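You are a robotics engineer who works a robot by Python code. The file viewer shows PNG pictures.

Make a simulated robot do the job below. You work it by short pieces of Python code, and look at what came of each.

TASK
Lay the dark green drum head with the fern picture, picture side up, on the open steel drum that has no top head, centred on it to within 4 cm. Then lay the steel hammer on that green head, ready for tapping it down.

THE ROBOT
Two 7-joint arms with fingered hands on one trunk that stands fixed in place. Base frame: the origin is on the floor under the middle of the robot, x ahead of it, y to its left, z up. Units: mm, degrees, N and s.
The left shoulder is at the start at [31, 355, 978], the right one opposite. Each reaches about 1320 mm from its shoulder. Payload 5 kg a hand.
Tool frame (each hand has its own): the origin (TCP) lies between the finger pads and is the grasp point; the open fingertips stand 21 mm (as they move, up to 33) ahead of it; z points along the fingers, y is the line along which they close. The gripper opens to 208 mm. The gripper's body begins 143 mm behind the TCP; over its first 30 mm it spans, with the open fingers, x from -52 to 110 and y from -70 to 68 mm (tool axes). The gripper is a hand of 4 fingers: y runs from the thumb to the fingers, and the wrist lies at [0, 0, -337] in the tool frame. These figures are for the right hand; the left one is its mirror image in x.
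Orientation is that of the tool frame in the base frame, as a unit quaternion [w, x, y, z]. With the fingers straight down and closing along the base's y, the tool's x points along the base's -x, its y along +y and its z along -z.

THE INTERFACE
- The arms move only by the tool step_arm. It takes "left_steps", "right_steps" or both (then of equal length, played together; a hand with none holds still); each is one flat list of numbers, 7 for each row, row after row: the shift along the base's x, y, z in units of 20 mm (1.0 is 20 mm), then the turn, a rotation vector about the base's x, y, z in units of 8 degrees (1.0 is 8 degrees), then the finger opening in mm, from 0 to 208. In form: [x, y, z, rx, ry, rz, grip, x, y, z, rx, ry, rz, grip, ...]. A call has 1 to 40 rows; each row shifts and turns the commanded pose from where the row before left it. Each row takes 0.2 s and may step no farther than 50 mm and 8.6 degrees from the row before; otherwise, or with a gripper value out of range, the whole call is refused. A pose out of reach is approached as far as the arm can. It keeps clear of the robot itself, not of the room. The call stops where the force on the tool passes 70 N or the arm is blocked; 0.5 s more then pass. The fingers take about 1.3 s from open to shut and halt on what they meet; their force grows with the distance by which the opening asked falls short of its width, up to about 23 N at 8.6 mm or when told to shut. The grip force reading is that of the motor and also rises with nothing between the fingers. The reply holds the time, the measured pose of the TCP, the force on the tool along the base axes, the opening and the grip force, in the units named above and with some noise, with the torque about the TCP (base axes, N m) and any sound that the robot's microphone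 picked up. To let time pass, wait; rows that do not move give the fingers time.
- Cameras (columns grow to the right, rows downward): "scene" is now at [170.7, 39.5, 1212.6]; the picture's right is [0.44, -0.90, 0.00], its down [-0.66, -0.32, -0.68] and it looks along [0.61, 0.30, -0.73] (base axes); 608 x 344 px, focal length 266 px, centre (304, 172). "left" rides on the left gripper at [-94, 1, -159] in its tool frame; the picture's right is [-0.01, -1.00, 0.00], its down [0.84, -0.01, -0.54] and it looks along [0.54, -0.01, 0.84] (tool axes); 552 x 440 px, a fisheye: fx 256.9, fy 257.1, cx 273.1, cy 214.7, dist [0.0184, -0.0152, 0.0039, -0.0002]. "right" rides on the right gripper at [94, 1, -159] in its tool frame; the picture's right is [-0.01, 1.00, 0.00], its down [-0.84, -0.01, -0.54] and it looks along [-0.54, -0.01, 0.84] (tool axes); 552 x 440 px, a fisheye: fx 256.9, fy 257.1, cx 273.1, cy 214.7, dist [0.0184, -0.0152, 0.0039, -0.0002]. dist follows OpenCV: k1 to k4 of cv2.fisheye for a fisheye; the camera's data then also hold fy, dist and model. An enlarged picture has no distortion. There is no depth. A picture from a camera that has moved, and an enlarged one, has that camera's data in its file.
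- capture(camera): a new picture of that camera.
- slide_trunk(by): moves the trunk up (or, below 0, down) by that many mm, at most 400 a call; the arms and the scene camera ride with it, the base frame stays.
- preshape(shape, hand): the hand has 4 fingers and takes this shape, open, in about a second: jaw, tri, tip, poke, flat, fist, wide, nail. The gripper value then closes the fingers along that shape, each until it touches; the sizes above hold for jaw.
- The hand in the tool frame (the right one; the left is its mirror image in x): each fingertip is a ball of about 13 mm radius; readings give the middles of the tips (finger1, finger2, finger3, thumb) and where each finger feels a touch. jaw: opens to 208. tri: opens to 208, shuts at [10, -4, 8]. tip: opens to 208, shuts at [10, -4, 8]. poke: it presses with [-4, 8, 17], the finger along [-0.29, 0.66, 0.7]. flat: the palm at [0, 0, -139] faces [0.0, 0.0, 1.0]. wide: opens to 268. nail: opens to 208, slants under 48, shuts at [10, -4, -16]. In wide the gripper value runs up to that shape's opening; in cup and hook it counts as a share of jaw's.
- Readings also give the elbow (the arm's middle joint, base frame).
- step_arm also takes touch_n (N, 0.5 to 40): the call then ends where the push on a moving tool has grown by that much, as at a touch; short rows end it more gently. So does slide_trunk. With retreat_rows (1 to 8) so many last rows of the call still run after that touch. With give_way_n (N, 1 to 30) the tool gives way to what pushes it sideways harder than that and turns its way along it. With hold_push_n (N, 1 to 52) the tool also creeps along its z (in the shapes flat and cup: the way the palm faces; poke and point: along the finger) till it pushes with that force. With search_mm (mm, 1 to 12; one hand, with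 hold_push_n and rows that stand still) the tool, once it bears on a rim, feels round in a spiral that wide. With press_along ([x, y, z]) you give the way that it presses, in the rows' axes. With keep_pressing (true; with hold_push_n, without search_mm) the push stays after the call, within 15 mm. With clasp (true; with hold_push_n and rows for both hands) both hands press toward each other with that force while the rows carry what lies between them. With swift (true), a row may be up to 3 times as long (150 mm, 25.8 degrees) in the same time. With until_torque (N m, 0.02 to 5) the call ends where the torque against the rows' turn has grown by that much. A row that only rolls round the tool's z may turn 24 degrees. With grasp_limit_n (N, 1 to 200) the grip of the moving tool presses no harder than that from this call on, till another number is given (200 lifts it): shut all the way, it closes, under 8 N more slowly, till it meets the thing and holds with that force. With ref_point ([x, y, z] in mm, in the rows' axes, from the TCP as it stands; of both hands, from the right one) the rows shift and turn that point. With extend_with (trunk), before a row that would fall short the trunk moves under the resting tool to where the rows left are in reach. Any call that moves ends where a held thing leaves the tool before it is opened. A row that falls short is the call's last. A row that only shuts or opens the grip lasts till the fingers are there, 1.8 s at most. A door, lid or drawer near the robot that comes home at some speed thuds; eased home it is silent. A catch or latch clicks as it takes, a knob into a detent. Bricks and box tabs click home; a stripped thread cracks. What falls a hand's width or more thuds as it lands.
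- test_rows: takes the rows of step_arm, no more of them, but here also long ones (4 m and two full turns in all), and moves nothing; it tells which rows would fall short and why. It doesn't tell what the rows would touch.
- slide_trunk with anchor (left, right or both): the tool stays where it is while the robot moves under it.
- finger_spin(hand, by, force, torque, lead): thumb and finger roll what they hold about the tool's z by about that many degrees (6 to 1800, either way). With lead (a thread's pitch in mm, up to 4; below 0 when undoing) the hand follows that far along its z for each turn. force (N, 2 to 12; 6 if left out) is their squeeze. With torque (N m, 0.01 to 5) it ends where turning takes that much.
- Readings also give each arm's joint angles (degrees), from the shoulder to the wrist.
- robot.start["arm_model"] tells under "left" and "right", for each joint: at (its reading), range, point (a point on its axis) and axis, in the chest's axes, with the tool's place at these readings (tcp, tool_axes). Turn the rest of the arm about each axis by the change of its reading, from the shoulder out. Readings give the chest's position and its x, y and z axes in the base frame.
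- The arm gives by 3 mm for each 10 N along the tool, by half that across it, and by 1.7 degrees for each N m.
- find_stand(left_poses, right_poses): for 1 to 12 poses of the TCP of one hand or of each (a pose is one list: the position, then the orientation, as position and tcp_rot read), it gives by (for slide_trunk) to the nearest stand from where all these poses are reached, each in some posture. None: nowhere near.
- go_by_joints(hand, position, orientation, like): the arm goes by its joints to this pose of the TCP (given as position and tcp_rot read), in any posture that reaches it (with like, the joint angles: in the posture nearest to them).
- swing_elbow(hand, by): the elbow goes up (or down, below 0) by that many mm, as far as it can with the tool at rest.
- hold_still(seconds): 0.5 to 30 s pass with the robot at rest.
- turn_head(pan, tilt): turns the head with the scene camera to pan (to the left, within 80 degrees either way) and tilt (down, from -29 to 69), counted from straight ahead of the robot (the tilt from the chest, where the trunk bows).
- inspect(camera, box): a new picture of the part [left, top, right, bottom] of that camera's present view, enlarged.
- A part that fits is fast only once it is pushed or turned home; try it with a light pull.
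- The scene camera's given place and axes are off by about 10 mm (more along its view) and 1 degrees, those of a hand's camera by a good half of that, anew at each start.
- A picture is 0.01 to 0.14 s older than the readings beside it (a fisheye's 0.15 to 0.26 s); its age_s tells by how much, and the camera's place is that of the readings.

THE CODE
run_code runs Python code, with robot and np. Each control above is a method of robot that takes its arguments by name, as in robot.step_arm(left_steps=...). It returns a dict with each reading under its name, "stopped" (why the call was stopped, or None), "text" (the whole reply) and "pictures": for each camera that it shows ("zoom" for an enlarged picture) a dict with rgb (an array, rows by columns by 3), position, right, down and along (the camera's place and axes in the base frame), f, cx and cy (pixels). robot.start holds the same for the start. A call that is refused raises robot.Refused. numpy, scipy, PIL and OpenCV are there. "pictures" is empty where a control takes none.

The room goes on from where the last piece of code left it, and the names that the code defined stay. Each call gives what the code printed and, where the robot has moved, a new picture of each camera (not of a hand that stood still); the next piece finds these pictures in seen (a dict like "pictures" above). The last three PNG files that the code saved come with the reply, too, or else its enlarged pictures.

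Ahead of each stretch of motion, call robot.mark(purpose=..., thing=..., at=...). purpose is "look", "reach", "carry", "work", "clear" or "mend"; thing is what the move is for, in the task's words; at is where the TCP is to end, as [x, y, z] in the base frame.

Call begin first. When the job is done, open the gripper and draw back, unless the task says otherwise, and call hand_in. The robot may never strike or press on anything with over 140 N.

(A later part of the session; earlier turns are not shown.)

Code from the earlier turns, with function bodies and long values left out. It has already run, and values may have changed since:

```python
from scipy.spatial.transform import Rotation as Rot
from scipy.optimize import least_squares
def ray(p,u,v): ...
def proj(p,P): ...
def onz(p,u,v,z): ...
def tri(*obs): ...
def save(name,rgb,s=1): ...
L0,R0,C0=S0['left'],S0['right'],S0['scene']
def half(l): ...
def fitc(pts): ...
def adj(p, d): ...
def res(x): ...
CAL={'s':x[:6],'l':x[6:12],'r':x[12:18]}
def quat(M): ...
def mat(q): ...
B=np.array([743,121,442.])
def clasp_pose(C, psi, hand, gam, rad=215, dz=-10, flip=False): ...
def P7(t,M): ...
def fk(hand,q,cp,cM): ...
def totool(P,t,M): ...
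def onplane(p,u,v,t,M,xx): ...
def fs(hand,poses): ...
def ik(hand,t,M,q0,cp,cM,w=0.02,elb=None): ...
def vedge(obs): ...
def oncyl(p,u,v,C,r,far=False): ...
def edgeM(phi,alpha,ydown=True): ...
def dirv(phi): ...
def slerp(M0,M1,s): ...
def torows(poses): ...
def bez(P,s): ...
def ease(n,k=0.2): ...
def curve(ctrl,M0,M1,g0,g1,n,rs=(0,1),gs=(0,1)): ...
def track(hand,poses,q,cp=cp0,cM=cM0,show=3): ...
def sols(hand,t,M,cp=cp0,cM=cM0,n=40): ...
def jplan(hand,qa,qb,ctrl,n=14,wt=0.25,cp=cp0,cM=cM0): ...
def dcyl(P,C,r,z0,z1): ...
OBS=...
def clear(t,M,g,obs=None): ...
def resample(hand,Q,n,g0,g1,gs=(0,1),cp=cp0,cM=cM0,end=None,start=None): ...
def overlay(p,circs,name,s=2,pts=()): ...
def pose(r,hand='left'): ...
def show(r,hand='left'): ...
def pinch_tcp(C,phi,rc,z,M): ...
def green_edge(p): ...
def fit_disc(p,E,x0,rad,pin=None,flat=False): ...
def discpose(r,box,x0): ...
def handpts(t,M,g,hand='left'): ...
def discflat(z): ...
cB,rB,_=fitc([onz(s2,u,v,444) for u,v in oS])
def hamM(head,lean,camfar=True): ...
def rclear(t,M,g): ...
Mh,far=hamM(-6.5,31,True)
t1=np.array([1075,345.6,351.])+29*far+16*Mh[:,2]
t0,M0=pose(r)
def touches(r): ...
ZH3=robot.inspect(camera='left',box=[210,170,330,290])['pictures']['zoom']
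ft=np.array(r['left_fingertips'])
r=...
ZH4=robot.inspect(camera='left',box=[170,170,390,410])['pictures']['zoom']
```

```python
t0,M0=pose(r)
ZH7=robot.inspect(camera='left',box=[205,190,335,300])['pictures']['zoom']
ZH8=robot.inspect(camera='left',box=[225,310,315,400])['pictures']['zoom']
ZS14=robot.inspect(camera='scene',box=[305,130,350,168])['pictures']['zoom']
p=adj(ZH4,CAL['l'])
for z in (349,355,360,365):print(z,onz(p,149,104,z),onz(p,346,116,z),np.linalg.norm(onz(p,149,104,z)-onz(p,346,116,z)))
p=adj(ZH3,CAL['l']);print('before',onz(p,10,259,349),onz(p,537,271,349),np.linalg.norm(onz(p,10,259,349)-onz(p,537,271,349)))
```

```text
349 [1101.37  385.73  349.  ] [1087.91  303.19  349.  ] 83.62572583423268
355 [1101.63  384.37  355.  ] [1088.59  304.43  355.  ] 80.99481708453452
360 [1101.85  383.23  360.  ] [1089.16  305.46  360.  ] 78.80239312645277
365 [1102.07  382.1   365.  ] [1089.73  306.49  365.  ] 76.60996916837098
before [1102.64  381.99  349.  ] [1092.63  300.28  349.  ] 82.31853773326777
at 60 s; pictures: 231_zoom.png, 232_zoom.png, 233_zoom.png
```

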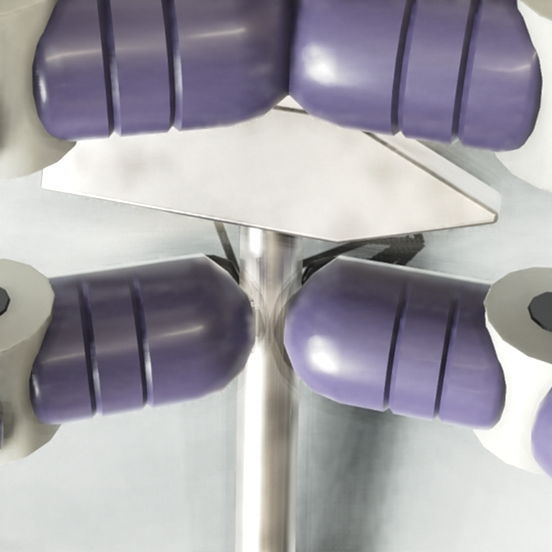

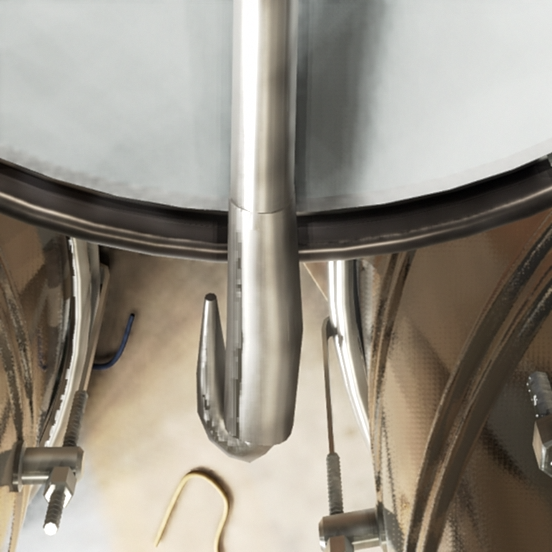

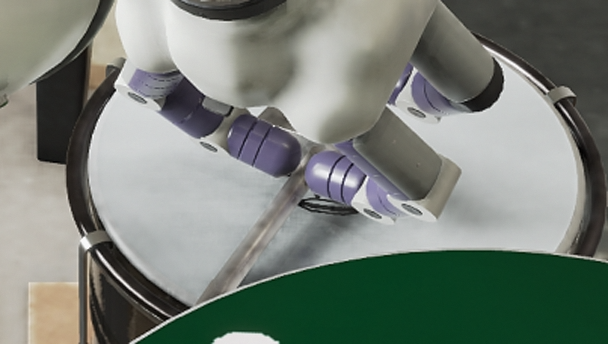

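```python
r=robot.step_arm(left_steps=[0,0,3/20,0,0,0,0, -1/20,0,6/20,0,0,0,0, -1/20,0,6/20,0,0,0,0, 0,0,3/20,0,0,0,0]+[0]*21,grasp_limit_n=20);show(r);touches(r)
ZH9=robot.inspect(camera='left',box=[170,170,390,410])['pictures']['zoom']
ZH10=robot.inspect(camera='left',box=[205,190,335,300])['pictures']['zoom']
ZS15=robot.inspect(camera='scene',box=[300,125,350,168])['pictures']['zoom']
```

```text
stopped: None | t 61.7
  position [1106.3, 340.8, 373.5]
  tcp_rot [0.27, 0.056, 0.961, -0.02]
  contact_force [-0.2, 0.2, -3.7]
  ft_torque [-0.02, -0.11, 0.0]
  width 1.4
  gripper_force 20.0
  fingertips [[-29.3, 8.1, -15.5], [28.7, 15.1, -17.2], [28.2, -14.2, -17.1], [-29.6, -11.3, -17.4]]
  joint angles [68.8, 17.2, -75.0, 36.1, -117.6, 45.5, -74.3]
  elbow [491.7, 472.7, 784.7]
  left_touch: [-, [31.9, 6.5, -4.9], [32.2, -5.7, -5.1], -]
  left joints allow a turn about the tool's z of: [100.0, -260.0]
  trunk travel left (down, up): [-356.0, 265.0]
  chest position: [11.2, 0.3, 976.8]
tips [[1124.09  347.07  401.93]
 [1074.87  359.75  373.1 ]
 [1071.87  330.61  373.51]
 [1121.07  327.91  403.87]]
[None, [31.9, 6.5, -4.9], [32.2, -5.7, -5.1], None]
at 62 s; pictures: scene, left, 235_zoom.png, 236_zoom.png, 237_zoom.png
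```

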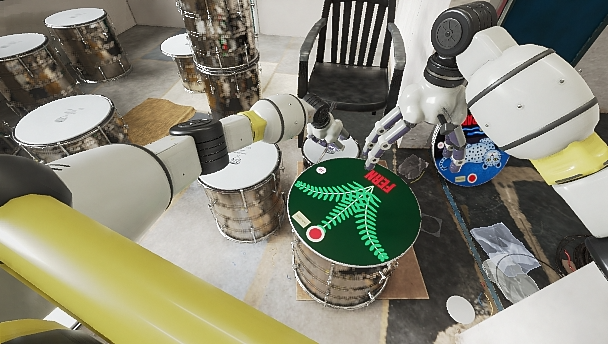

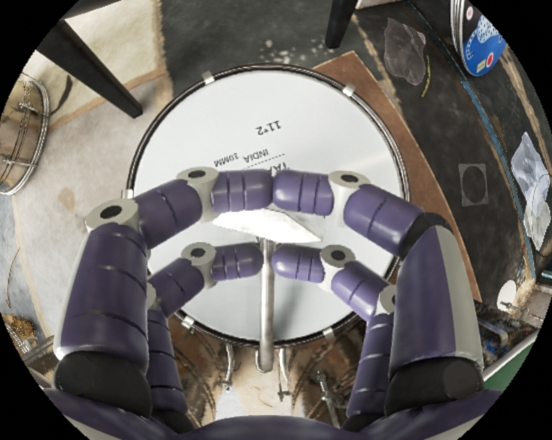

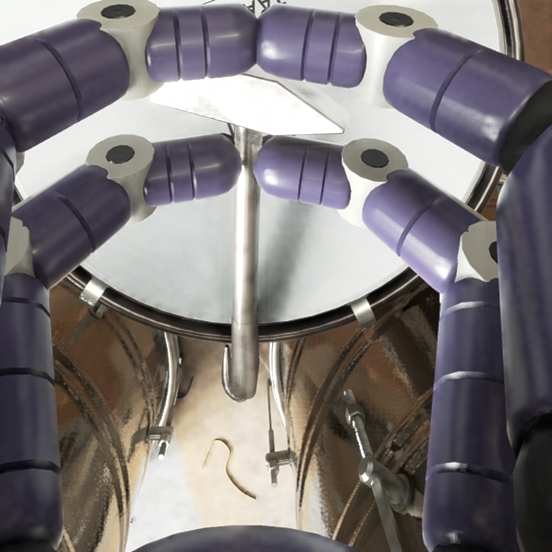

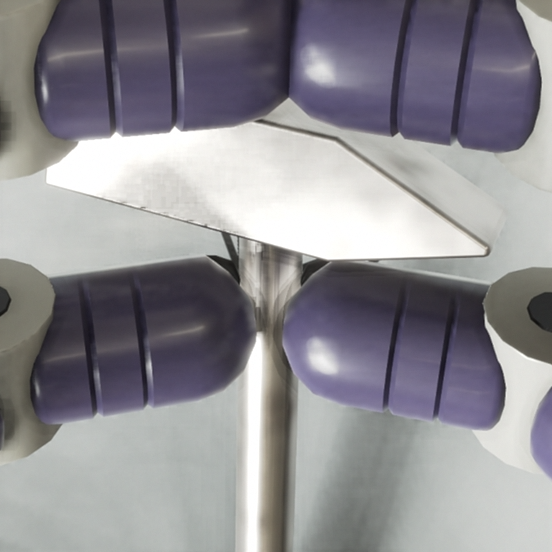

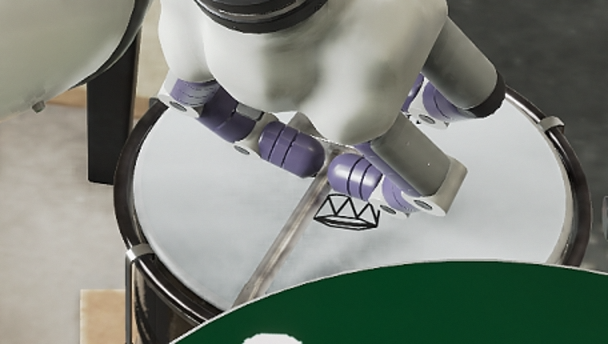

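```python
OFF=np.array([29,0,-16.5])
def pinchpath(r,ctrl,M1,n,g=0,rs=(0,1),k=.3):
    t0,M0=pose(r);p0=t0+M0@OFF;out=[]
    for s in ease(n,k):
        M=slerp(M0,M1,min(1,max(0,(s-rs[0])/(rs[1]-rs[0]))));out.append((bez([p0]+list(ctrl),s)-M@OFF,M,g))
    return out
ps=pinchpath(r,[[1070,345.5,400],[1060,346.5,420]],hamM(-6.5,24)[0],7)
rows=torows(ps);tx=robot.test_rows(left_steps=rows)['text'];print(tx)
if 'every row' in tx:
    r=robot.step_arm(left_steps=rows+[0]*14);show(r);touches(r)
ZH11=robot.inspect(camera='left',box=[170,170,390,410])['pictures']['zoom']
ZH12=robot.inspect(camera='left',box=[205,190,335,300])['pictures']['zoom']
ZS16=robot.inspect(camera='scene',box=[295,115,355,168])['pictures']['zoom']
```

```text
every row is in reach
left fingertips at the last pose, as now bent (base frame): [[1114.0, 349.0, 445.0], [1062.0, 363.0, 422.0], [1058.0, 333.0, 422.0], [1111.0, 330.0, 445.0]]
stopped: None | t 63.7
  position [1093.9, 342.9, 417.5]
  tcp_rot [0.208, 0.055, 0.976, -0.012]
  contact_force [-0.1, -0.7, -3.8]
  ft_torque [-0.05, -0.1, 0.03]
  width 1.4
  gripper_force 20.0
  fingertips [[-29.3, 8.1, -15.5], [28.7, 15.1, -17.2], [28.2, -14.2, -17.1], [-29.6, -11.3, -17.4]]
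  joint angles [73.1, 15.9, -74.7, 33.9, -113.8, 56.3, -77.2]
  elbow [505.0, 458.7, 818.4]
  left_touch: [-, [34.2, 6.8, -4.6], [33.5, -4.9, -5.1], -]
  left joints allow a turn about the tool's z of: [90.0, -260.0]
  trunk travel left (down, up): [-356.0, 265.0]
  chest position: [11.2, 0.3, 976.8]
tips [[1115.12  348.66  443.6 ]
 [1062.59  361.64  421.49]
 [1059.79  332.47  421.62]
 [1112.44  329.45  445.46]]
[None, [34.2, 6.8, -4.6], [33.5, -4.9, -5.1], None]
at 64 s; pictures: scene, left, 241_zoom.png, 242_zoom.png, 243_zoom.png
```

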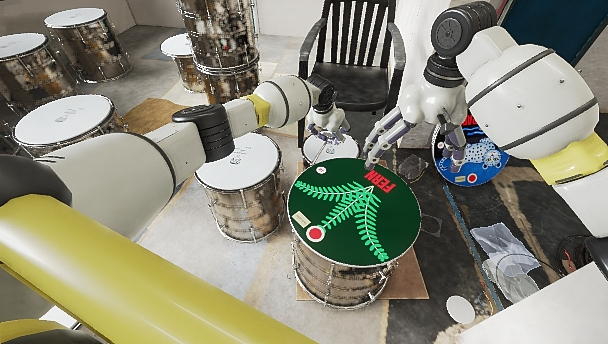

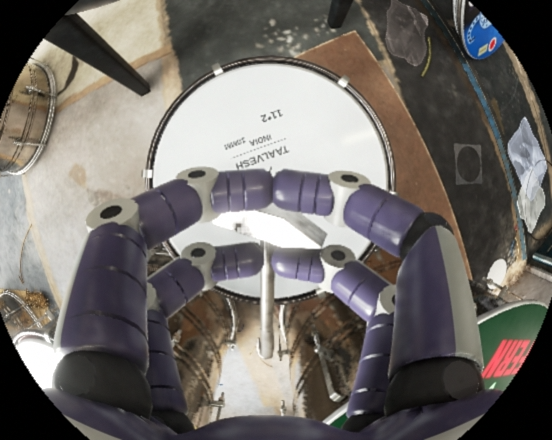

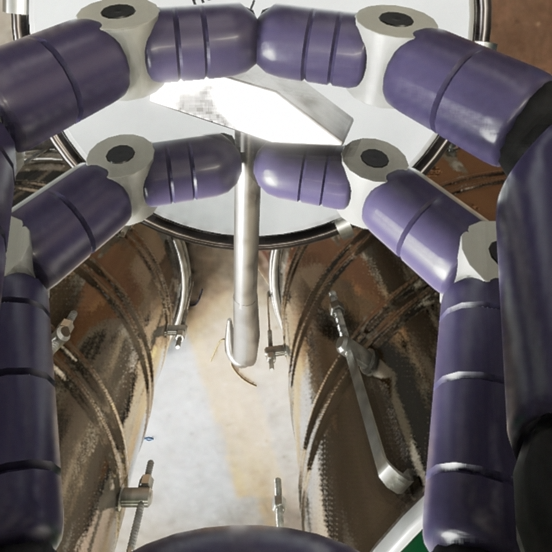

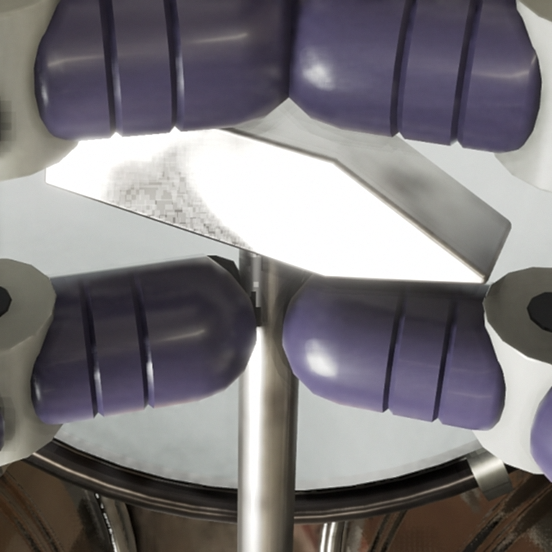

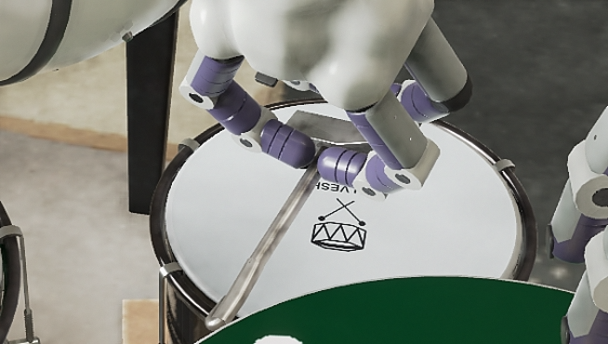

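```python
t0,M0=pose(r)
E_,err=tri((adj(ZH11,CAL['l']),244,361),(adj(ZS16,CAL['s']),213,322));print('end',E_,err,'tool',(E_-t0)@M0)
pin=t0+M0@np.array([33,0,-6]);print('pin',pin,'slope',np.degrees(np.arcsin((pin[2]-E_[2])/np.linalg.norm(pin-E_))),np.linalg.norm(pin-E_))
# fit hammer pose from the head's top-face corners in the hand camera plus the handle end
p12=adj(ZH12,CAL['l'])
model=np.array([[-10.8,42,10.8],[-10.8,-13,10.8],[10.8,-13,10.8],[0,-41,10.8],[0,-41,-10.8]])
px=np.array([[47,180],[322,275],[335,161],[484,281],[511,222]])
def fh(x):
    R_=Rot.from_rotvec(x[3:]).as_matrix()
    return np.r_[(proj(p12,x[:3]+model@R_.T)-px).ravel()/3,(x[:3]+R_@[-170,0,0]-E_)/4]
s=least_squares(fh,np.r_[1090,343,430,0,-.4,-.1],x_scale=[1,1,1,.01,.01,.01]);Rh=Rot.from_rotvec(s.x[3:]).as_matrix();Hc=s.x[:3]
print(Hc,Rot.from_matrix(Rh).as_euler('ZYX',degrees=True),np.round(s.fun,1))
Hc_t=(Hc-t0)@M0;Rh_t=M0.T@Rh;print('head in tool',Hc_t,Rh_t)
```

```text
end [924.12 364.12 368.18] [1.4735769677755413, 1.4735769677755612] tool [176.33   2.02 -24.73]
pin [1061.53  346.56  409.52] slope 16.618000459091263 144.55781183254607
[1085.09  342.77  417.16] [-12.68 -17.54 -22.51] [ 0.9  0.5 -2.2  0.4 -0.5  1.4  0.6 -1.5  1.7 -0.7  0.7  3.6 -0.6]
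head in tool [ 8.11 -1.12 -3.25] [[-0.99 -0.05 -0.14]
 [-0.1   0.91  0.41]
 [ 0.11  0.42 -0.9 ]]
at 64 s; pictures: none, as the robot has not moved
```

```python
def handpts(t,M,g,hand='left'):
    y=g/2+13;f=g/208
    if hand=='left': ch=[np.array([42,-135.]),np.array([82,-68.]),np.array([y+39,-25.]),np.array([y,-16.5])]
    else: ch=[np.array([42,-135.]),np.array([86,-75.]),np.array([102,-28.]),np.array([117,8.])]
    pts=[]
    for sx in(-29,29):
        for sy in(-1,1):
            for i,(a,b) in enumerate(zip(ch[:-1],ch[1:])):
                for s in(.5,1):
                    c=a+(b-a)*s;pts.append([sx,sy*c[0],c[1],13 if i==2 else 16])
    for z in(-160,-200):
        for sx in(-25,25):
            for sy in(-40,40):pts.append([sx,sy,z,33])
    pts.append([-94 if hand=='left' else 94,0,-159,22]);pts+= [[0,0,-260,50],[0,0,-337,80]]
    pts=np.array(pts,float);return t+pts[:,:3]@M.T,pts[:,3]
RP,Rr=handpts(*pose(r,'right'),208,'right')
HP=np.array([[a,b,c] for a in(-11,11) for b in(-41,42) for c in(-11,11)]+[[-170,0,-6],[-100,0,-6]],float)
def ham(t,M): return t+(Hc_t+HP@Rh_t.T)@M.T
for head in (-7,-20,-35):
  for P_ in ((760,215),(760,235),(780,225),(740,230)):
    M=hamM(head,9)[0];p=np.r_[P_,472.];t=p-M@OFF;H=ham(t,M)
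    print(head,P_,'right hand',rclear(t,M,4),rclear(t+[0,0,50],M,4),'max r',np.linalg.norm(H[:,:2]-B[:2],axis=1).max().round())
Mpl=hamM(-20,9)[0];PL=np.array([760,232,499.])
ps=pinchpath(r,[[1035,350,520],[900,335,560],[770,250,550],PL],Mpl,22,rs=(0,.7))
for p in ps[::2]:
    H=ham(p[0],p[1]);print(p[0].round(),clear(*p,obs=['disc','supp']),'hammer',int(dcyl(H,*OBS['disc']).min()),H[:,2].min().round(),'right',rclear(*p))
rows=torows(ps);print(robot.test_rows(left_steps=rows)['text']);q_=track('left',ps,np.array(r['left_joint angles']),show=7)
```

```text
-7 (760, 215) right hand 17 15 max r 178.0
-7 (760, 235) right hand 35 33 max r 193.0
-7 (780, 225) right hand 31 26 max r 172.0
-7 (740, 230) right hand 27 24 max r 203.0
-20 (760, 215) right hand 11 7 max r 195.0
-20 (760, 235) right hand 29 26 max r 212.0
-20 (780, 225) right hand 26 24 max r 193.0
-20 (740, 230) right hand 24 19 max r 219.0
-35 (760, 215) right hand 9 2 max r 212.0
-35 (760, 235) right hand 28 21 max r 230.0
-35 (780, 225) right hand 21 16 max r 213.0
-35 (740, 230) right hand 26 19 max r 234.0
[1094.  343.  418.] {'disc': 77, 'supp': 144} hammer 116 361.0 right 221
[1089.  343.  431.] {'disc': 77, 'supp': 146} hammer 105 376.0 right 223
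[1076.  342.  454.] {'disc': 77, 'supp': 150} hammer 86 404.0 right 223
[1047.  337.  483.] {'disc': 75, 'supp': 155} hammer 64 440.0 right 217
[1005.  327.  506.] {'disc': 64, 'supp': 154} hammer 48 471.0 right 197
[958. 312. 521.] {'disc': 70, 'supp': 154} hammer 48 493.0 right 163
[909. 293. 528.] {'disc': 73, 'supp': 157} hammer 56 502.0 right 128
[863. 271. 527.] {'disc': 74, 'supp': 162} hammer 49 501.0 right 92
[825. 249. 519.] {'disc': 66, 'supp': 168} hammer 42 493.0 right 61
[801. 233. 506.] {'disc': 53, 'supp': 172} hammer 29 480.0 right 38
[792. 224. 494.] {'disc': 41, 'supp': 172} hammer 17 468.0 right 26
[789. 221. 487.] {'disc': 35, 'supp': 170} hammer 10 462.0 right 22
every row is in reach
left fingertips at the last pose, as now bent (base frame): [[816.0, 220.0, 509.0], [765.0, 247.0, 500.0], [754.0, 219.0, 500.0], [809.0, 202.0, 509.0]]
0 [1094.  343.  418.] [  73.   16.  -75.   33. -114.   56.  -78.] 0.0 elb [506. 458. 821.] wr [957. 359. 725.]
7 [1027.  333.  496.] [  76.   25.  -75.   54. -112.   70.  -73.] 0.0 elb [491. 539. 851.] wr [923. 352. 816.]
14 [863. 271. 527.] [  76.   33.  -77.   82. -109.   83.  -63.] 0.0 elb [460. 605. 857.] wr [810. 289. 859.]
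21 [790. 222. 490.] [  72.   34.  -79.   92. -112.   83.  -54.] 0.0 elb [449. 611. 833.] wr [740. 240. 823.]
22 [789. 221. 487.] [  72.   34.  -79.   92. -112.   83.  -53.] 0.0 elb [449. 611. 832.] wr [740. 239. 820.]
at 64 s; pictures: scene
```

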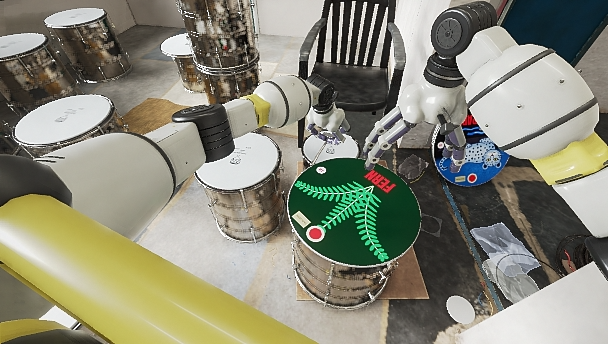

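```python
out=[]
for head in (-15,-7,0,10,20):
  for px_ in range(760,880,15):
    for py_ in range(170,280,15):
        M=hamM(head,10)[0];p=np.array([px_,py_,472.]);t=p-M@OFF;H=ham(t,M)
        out.append((min(rclear(t,M,20),rclear(t+[0,0,40],M,4)),head,px_,py_,int(np.linalg.norm(H[:,:2]-B[:2],axis=1).max())))
for lim in (170,180,190):print(lim,sorted([o for o in out if o[4]<=lim],reverse=True)[:5])
```

```text
170 [(29, -7, 790, 230, 170), (26, 0, 775, 230, 167), (24, 10, 760, 230, 162), (21, 10, 775, 230, 167), (20, -15, 805, 215, 164)]
180 [(41, 0, 775, 245, 178), (38, 10, 760, 245, 177), (35, -15, 805, 230, 177), (34, 20, 760, 245, 179), (31, -7, 775, 230, 179)]
190 [(49, -15, 805, 245, 190), (45, -7, 805, 245, 190), (44, 0, 760, 245, 188), (44, -7, 790, 245, 183), (41, 0, 775, 245, 178)]
at 64 s; pictures: none, as the robot has not moved
```

```python
Mpl=hamM(-6.5,9)[0];PL=np.array([790,243,499.])
ps=pinchpath(r,[[1040,350,520],[915,335,555],[800,262,550],PL],Mpl,22,rs=(0,.7))
print(min(int(dcyl(ham(p[0],p[1]),*OBS['disc']).min()) for p in ps[:-4]),min(rclear(*p) for p in ps))
rows=torows(ps);tx=robot.test_rows(left_steps=rows)['text'];print(tx)
if 'every row' in tx:
    robot.mark(purpose='carry',thing='steel hammer',at=[float(v) for v in ps[-1][0]-[0,0,27]])
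    r=robot.step_arm(left_steps=rows);show(r);touches(r)
ZH13=robot.inspect(camera='left',box=[170,170,390,410])['pictures']['zoom']
ZS17=robot.inspect(camera='scene',box=[285,135,385,215])['pictures']['zoom']
```

```text
28 41
every row is in reach
left fingertips at the last pose, as now bent (base frame): [[847.0, 244.0, 509.0], [791.0, 259.0, 501.0], [788.0, 229.0, 500.0], [845.0, 226.0, 509.0]]
stopped: None | t 68.4
  position [821.0, 238.6, 487.0]
  tcp_rot [0.078, 0.057, 0.995, 0.0]
  contact_force [-0.4, 0.0, -4.3]
  ft_torque [-0.03, -0.14, 0.0]
  width 1.4
  gripper_force 20.7
  fingertips [[-29.3, 8.1, -15.5], [28.7, 15.1, -17.2], [28.2, -14.2, -17.1], [-29.6, -11.3, -17.4]]
  joint angles [72.5, 32.4, -78.0, 87.3, -113.8, 84.2, -43.0]
  elbow [452.2, 598.4, 828.2]
  left_touch: [-, [34.4, 6.9, -5.0], [35.2, -4.8, -4.8], -]
  left joints allow a turn about the tool's z of: [130.0, -240.0]
  trunk travel left (down, up): [-356.0, 265.0]
  chest position: [12.0, -0.2, 978.6]
tips [[848.26 243.46 506.93]
 [791.88 257.01 499.67]
 [789.06 227.85 499.39]
 [846.06 224.17 508.69]]
[None, [34.4, 6.9, -5.0], [35.2, -4.8, -4.8], None]
at 68 s; pictures: scene, left, 249_zoom.png, 250_zoom.png
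```

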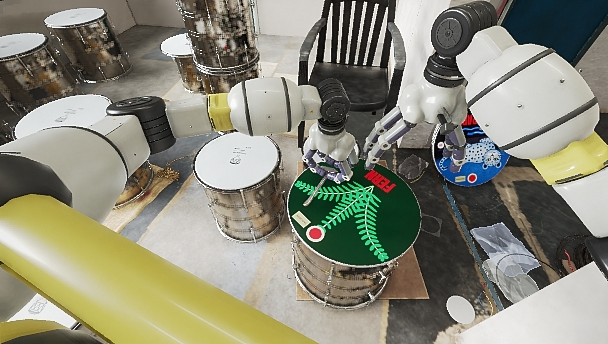

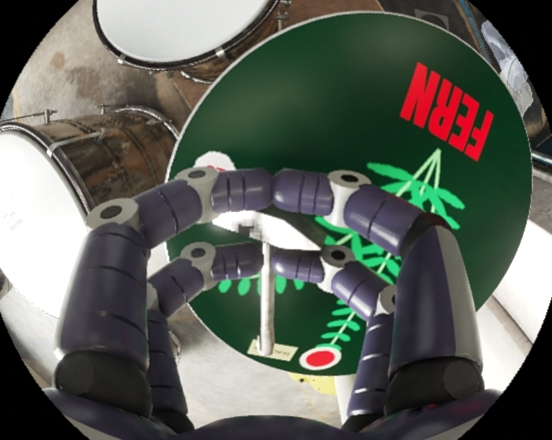

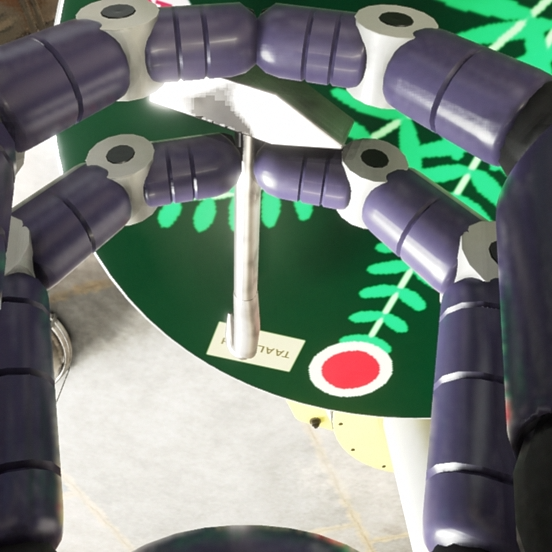

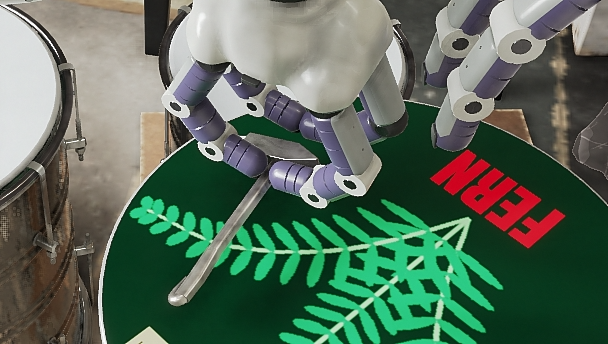

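```python
r=robot.step_arm(left_steps=[0,0,-4/20,0,0,0,0]*3+[0,0,-2.5/20,0,0,0,0]*9,touch_n=5);show(r);touches(r)
ZH14=robot.inspect(camera='left',box=[170,170,390,410])['pictures']['zoom']
ZS18=robot.inspect(camera='scene',box=[290,150,370,215])['pictures']['zoom']
```

```text
stopped: stopped in row 12 (left hand): the force on the tool changed by as much as was asked; the commanded pose now lies on the row's line, as far along as the tool got | t 71.4
  position [820.5, 239.1, 457.7]
  tcp_rot [0.077, 0.057, 0.995, -0.002]
  contact_force [-1.1, -0.2, 0.6]
  ft_torque [0.01, 0.0, -0.01]
  width 1.2
  gripper_force 20.4
  fingertips [[-29.3, 8.1, -15.5], [29.3, 14.6, -18.1], [28.6, -15.2, -14.6], [-29.6, -11.3, -17.4]]
  joint angles [71.0, 31.8, -78.7, 85.7, -114.8, 82.4, -43.6]
  elbow [454.7, 590.9, 817.9]
  left_touch: [-, [36.9, 4.9, -6.7], [36.5, -6.9, -3.8], -]
  left joints allow a turn about the tool's z of: [130.0, -240.0]
  trunk travel left (down, up): [-356.0, 265.0]
  chest position: [11.7, -0.2, 978.6]
  stopped in row 12 (left hand): the force on the tool changed by as much as was asked; the commanded pose now lies on the row's line, as far along as the tool got
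tips [[847.81 244.03 477.55]
 [790.63 257.15 471.16]
 [788.46 227.42 467.66]
 [845.61 224.74 479.39]]
[None, [36.9, 4.9, -6.7], [36.5, -6.9, -3.8], None]
at 71 s; pictures: scene, left, 253_zoom.png, 254_zoom.png
```

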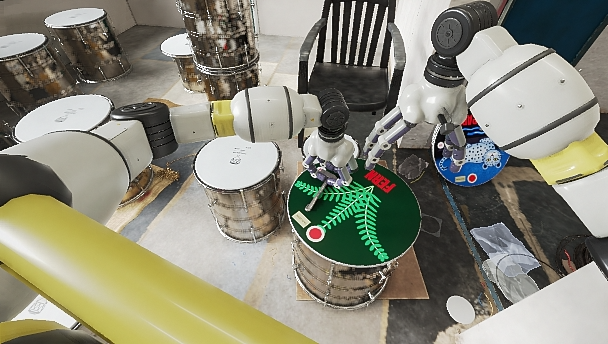

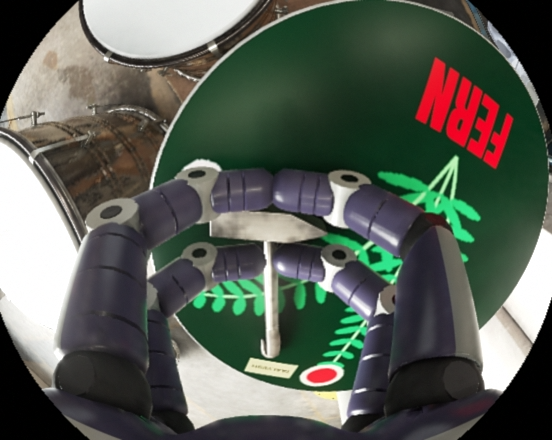

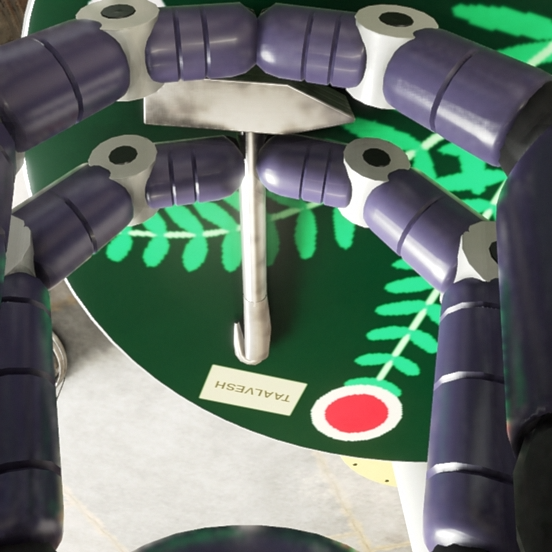

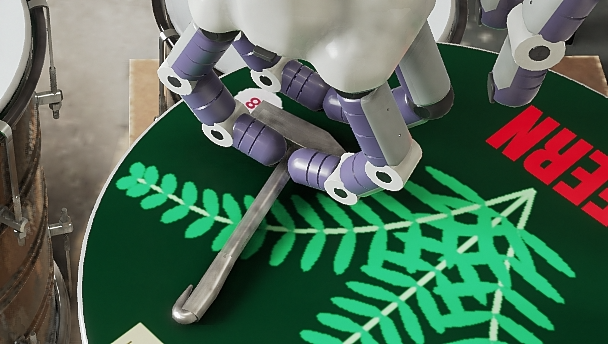

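```python
t0,M0=pose(r);end=np.array([730,430,640.])
ps=[(t0,M0,0),(t0,M0,28),(t0+[0,0,5],M0,30),(t0+[0,0,18],M0,30),(t0+[0,1,40],M0,30)]
tb=t0+np.array([0,1,40.])
for s in np.r_[np.linspace(0,1,10)[1:]]:
    s=1-(1-s)**1.4
    ps.append((bez([tb,tb+[-5,25,90],end],s),M0,30+16*s))
print(min(rclear(*p) for p in ps))
rows=torows(ps);tx=robot.test_rows(left_steps=rows)['text'];print(tx)
robot.mark(purpose='clear',thing='steel hammer',at=[float(v) for v in end])
r=robot.step_arm(left_steps=rows);show(r)
c,Zf=discflat(450)
Zg=robot.inspect(camera='left',box=[280,130,552,400])['pictures']['zoom']
```

```text
41
every row is in reach
left fingertips at the last pose, as now bent (base frame): [[757.0, 435.0, 661.0], [700.0, 449.0, 653.0], [697.0, 419.0, 650.0], [754.0, 416.0, 661.0]]
stopped: None | t 75.3
  position [729.9, 431.0, 641.1]
  tcp_rot [0.079, 0.058, 0.995, -0.003]
  contact_force [0.3, 0.3, -0.1]
  ft_torque [-0.04, 0.03, -0.02]
  width 44.3
  gripper_force 0.2
  fingertips [[-29.1, 35.1, -16.7], [28.8, 33.9, -15.1], [28.9, -35.7, -14.7], [-28.4, -34.7, -16.0]]
  joint angles [77.2, 56.0, -70.4, 106.0, -102.6, 92.1, -49.1]
  elbow [334.7, 762.6, 902.4]
  left joints allow a turn about the tool's z of: [120.0, -220.0]
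  trunk travel left (down, up): [-356.0, 265.0]
  chest position: [11.8, -0.2, 978.6]
head centre [743.62 121.8 ] r 227.2 fit 1.1 off [0.62 0.8 ]
at 75 s; pictures: scene, left, 258_zoom.png, 259_zoom.png
```

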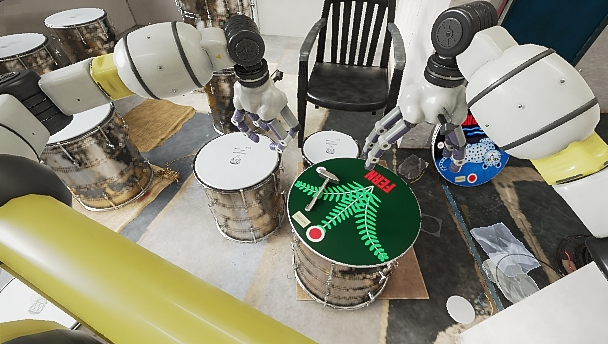

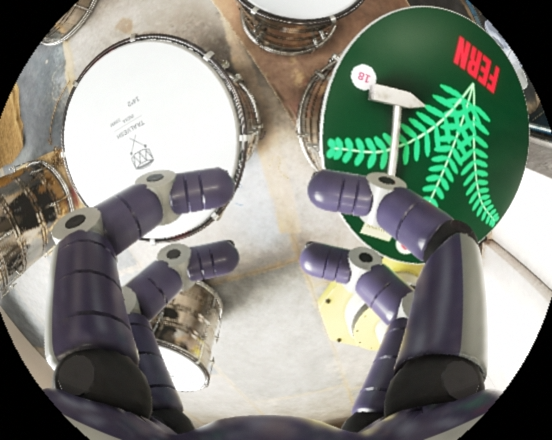

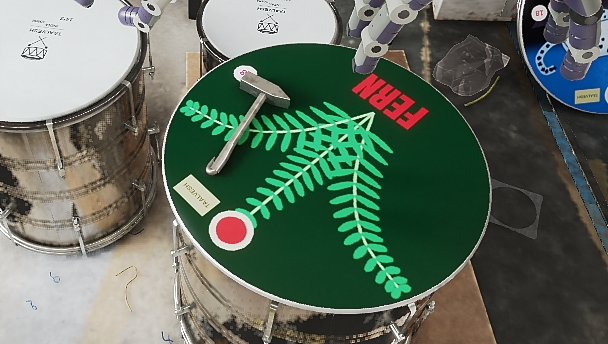

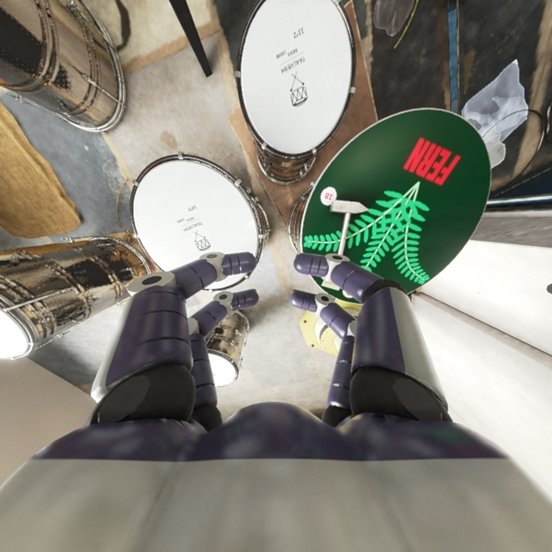

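```python
a=C0['rgb'][100:344,160:520];b=seen['scene']['rgb'][100:344,160:520]
save('a.png',np.concatenate([a,b],1),1.7)
print('head offset from rim centre, mm:',np.linalg.norm(c-cB).round(1))
```

```text
head offset from rim centre, mm: 2.1
at 75 s; pictures: a.png
```

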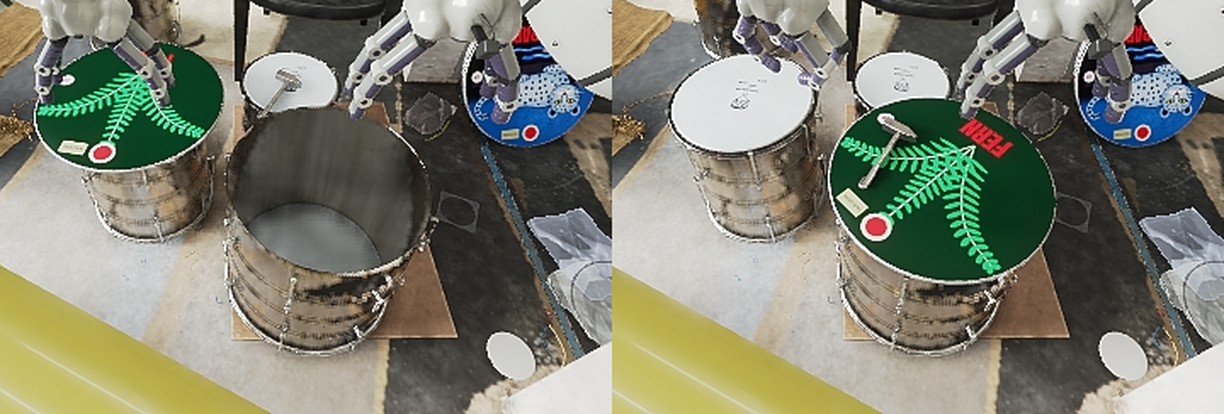

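Request:
hand_in()

```text
Handed in.
```

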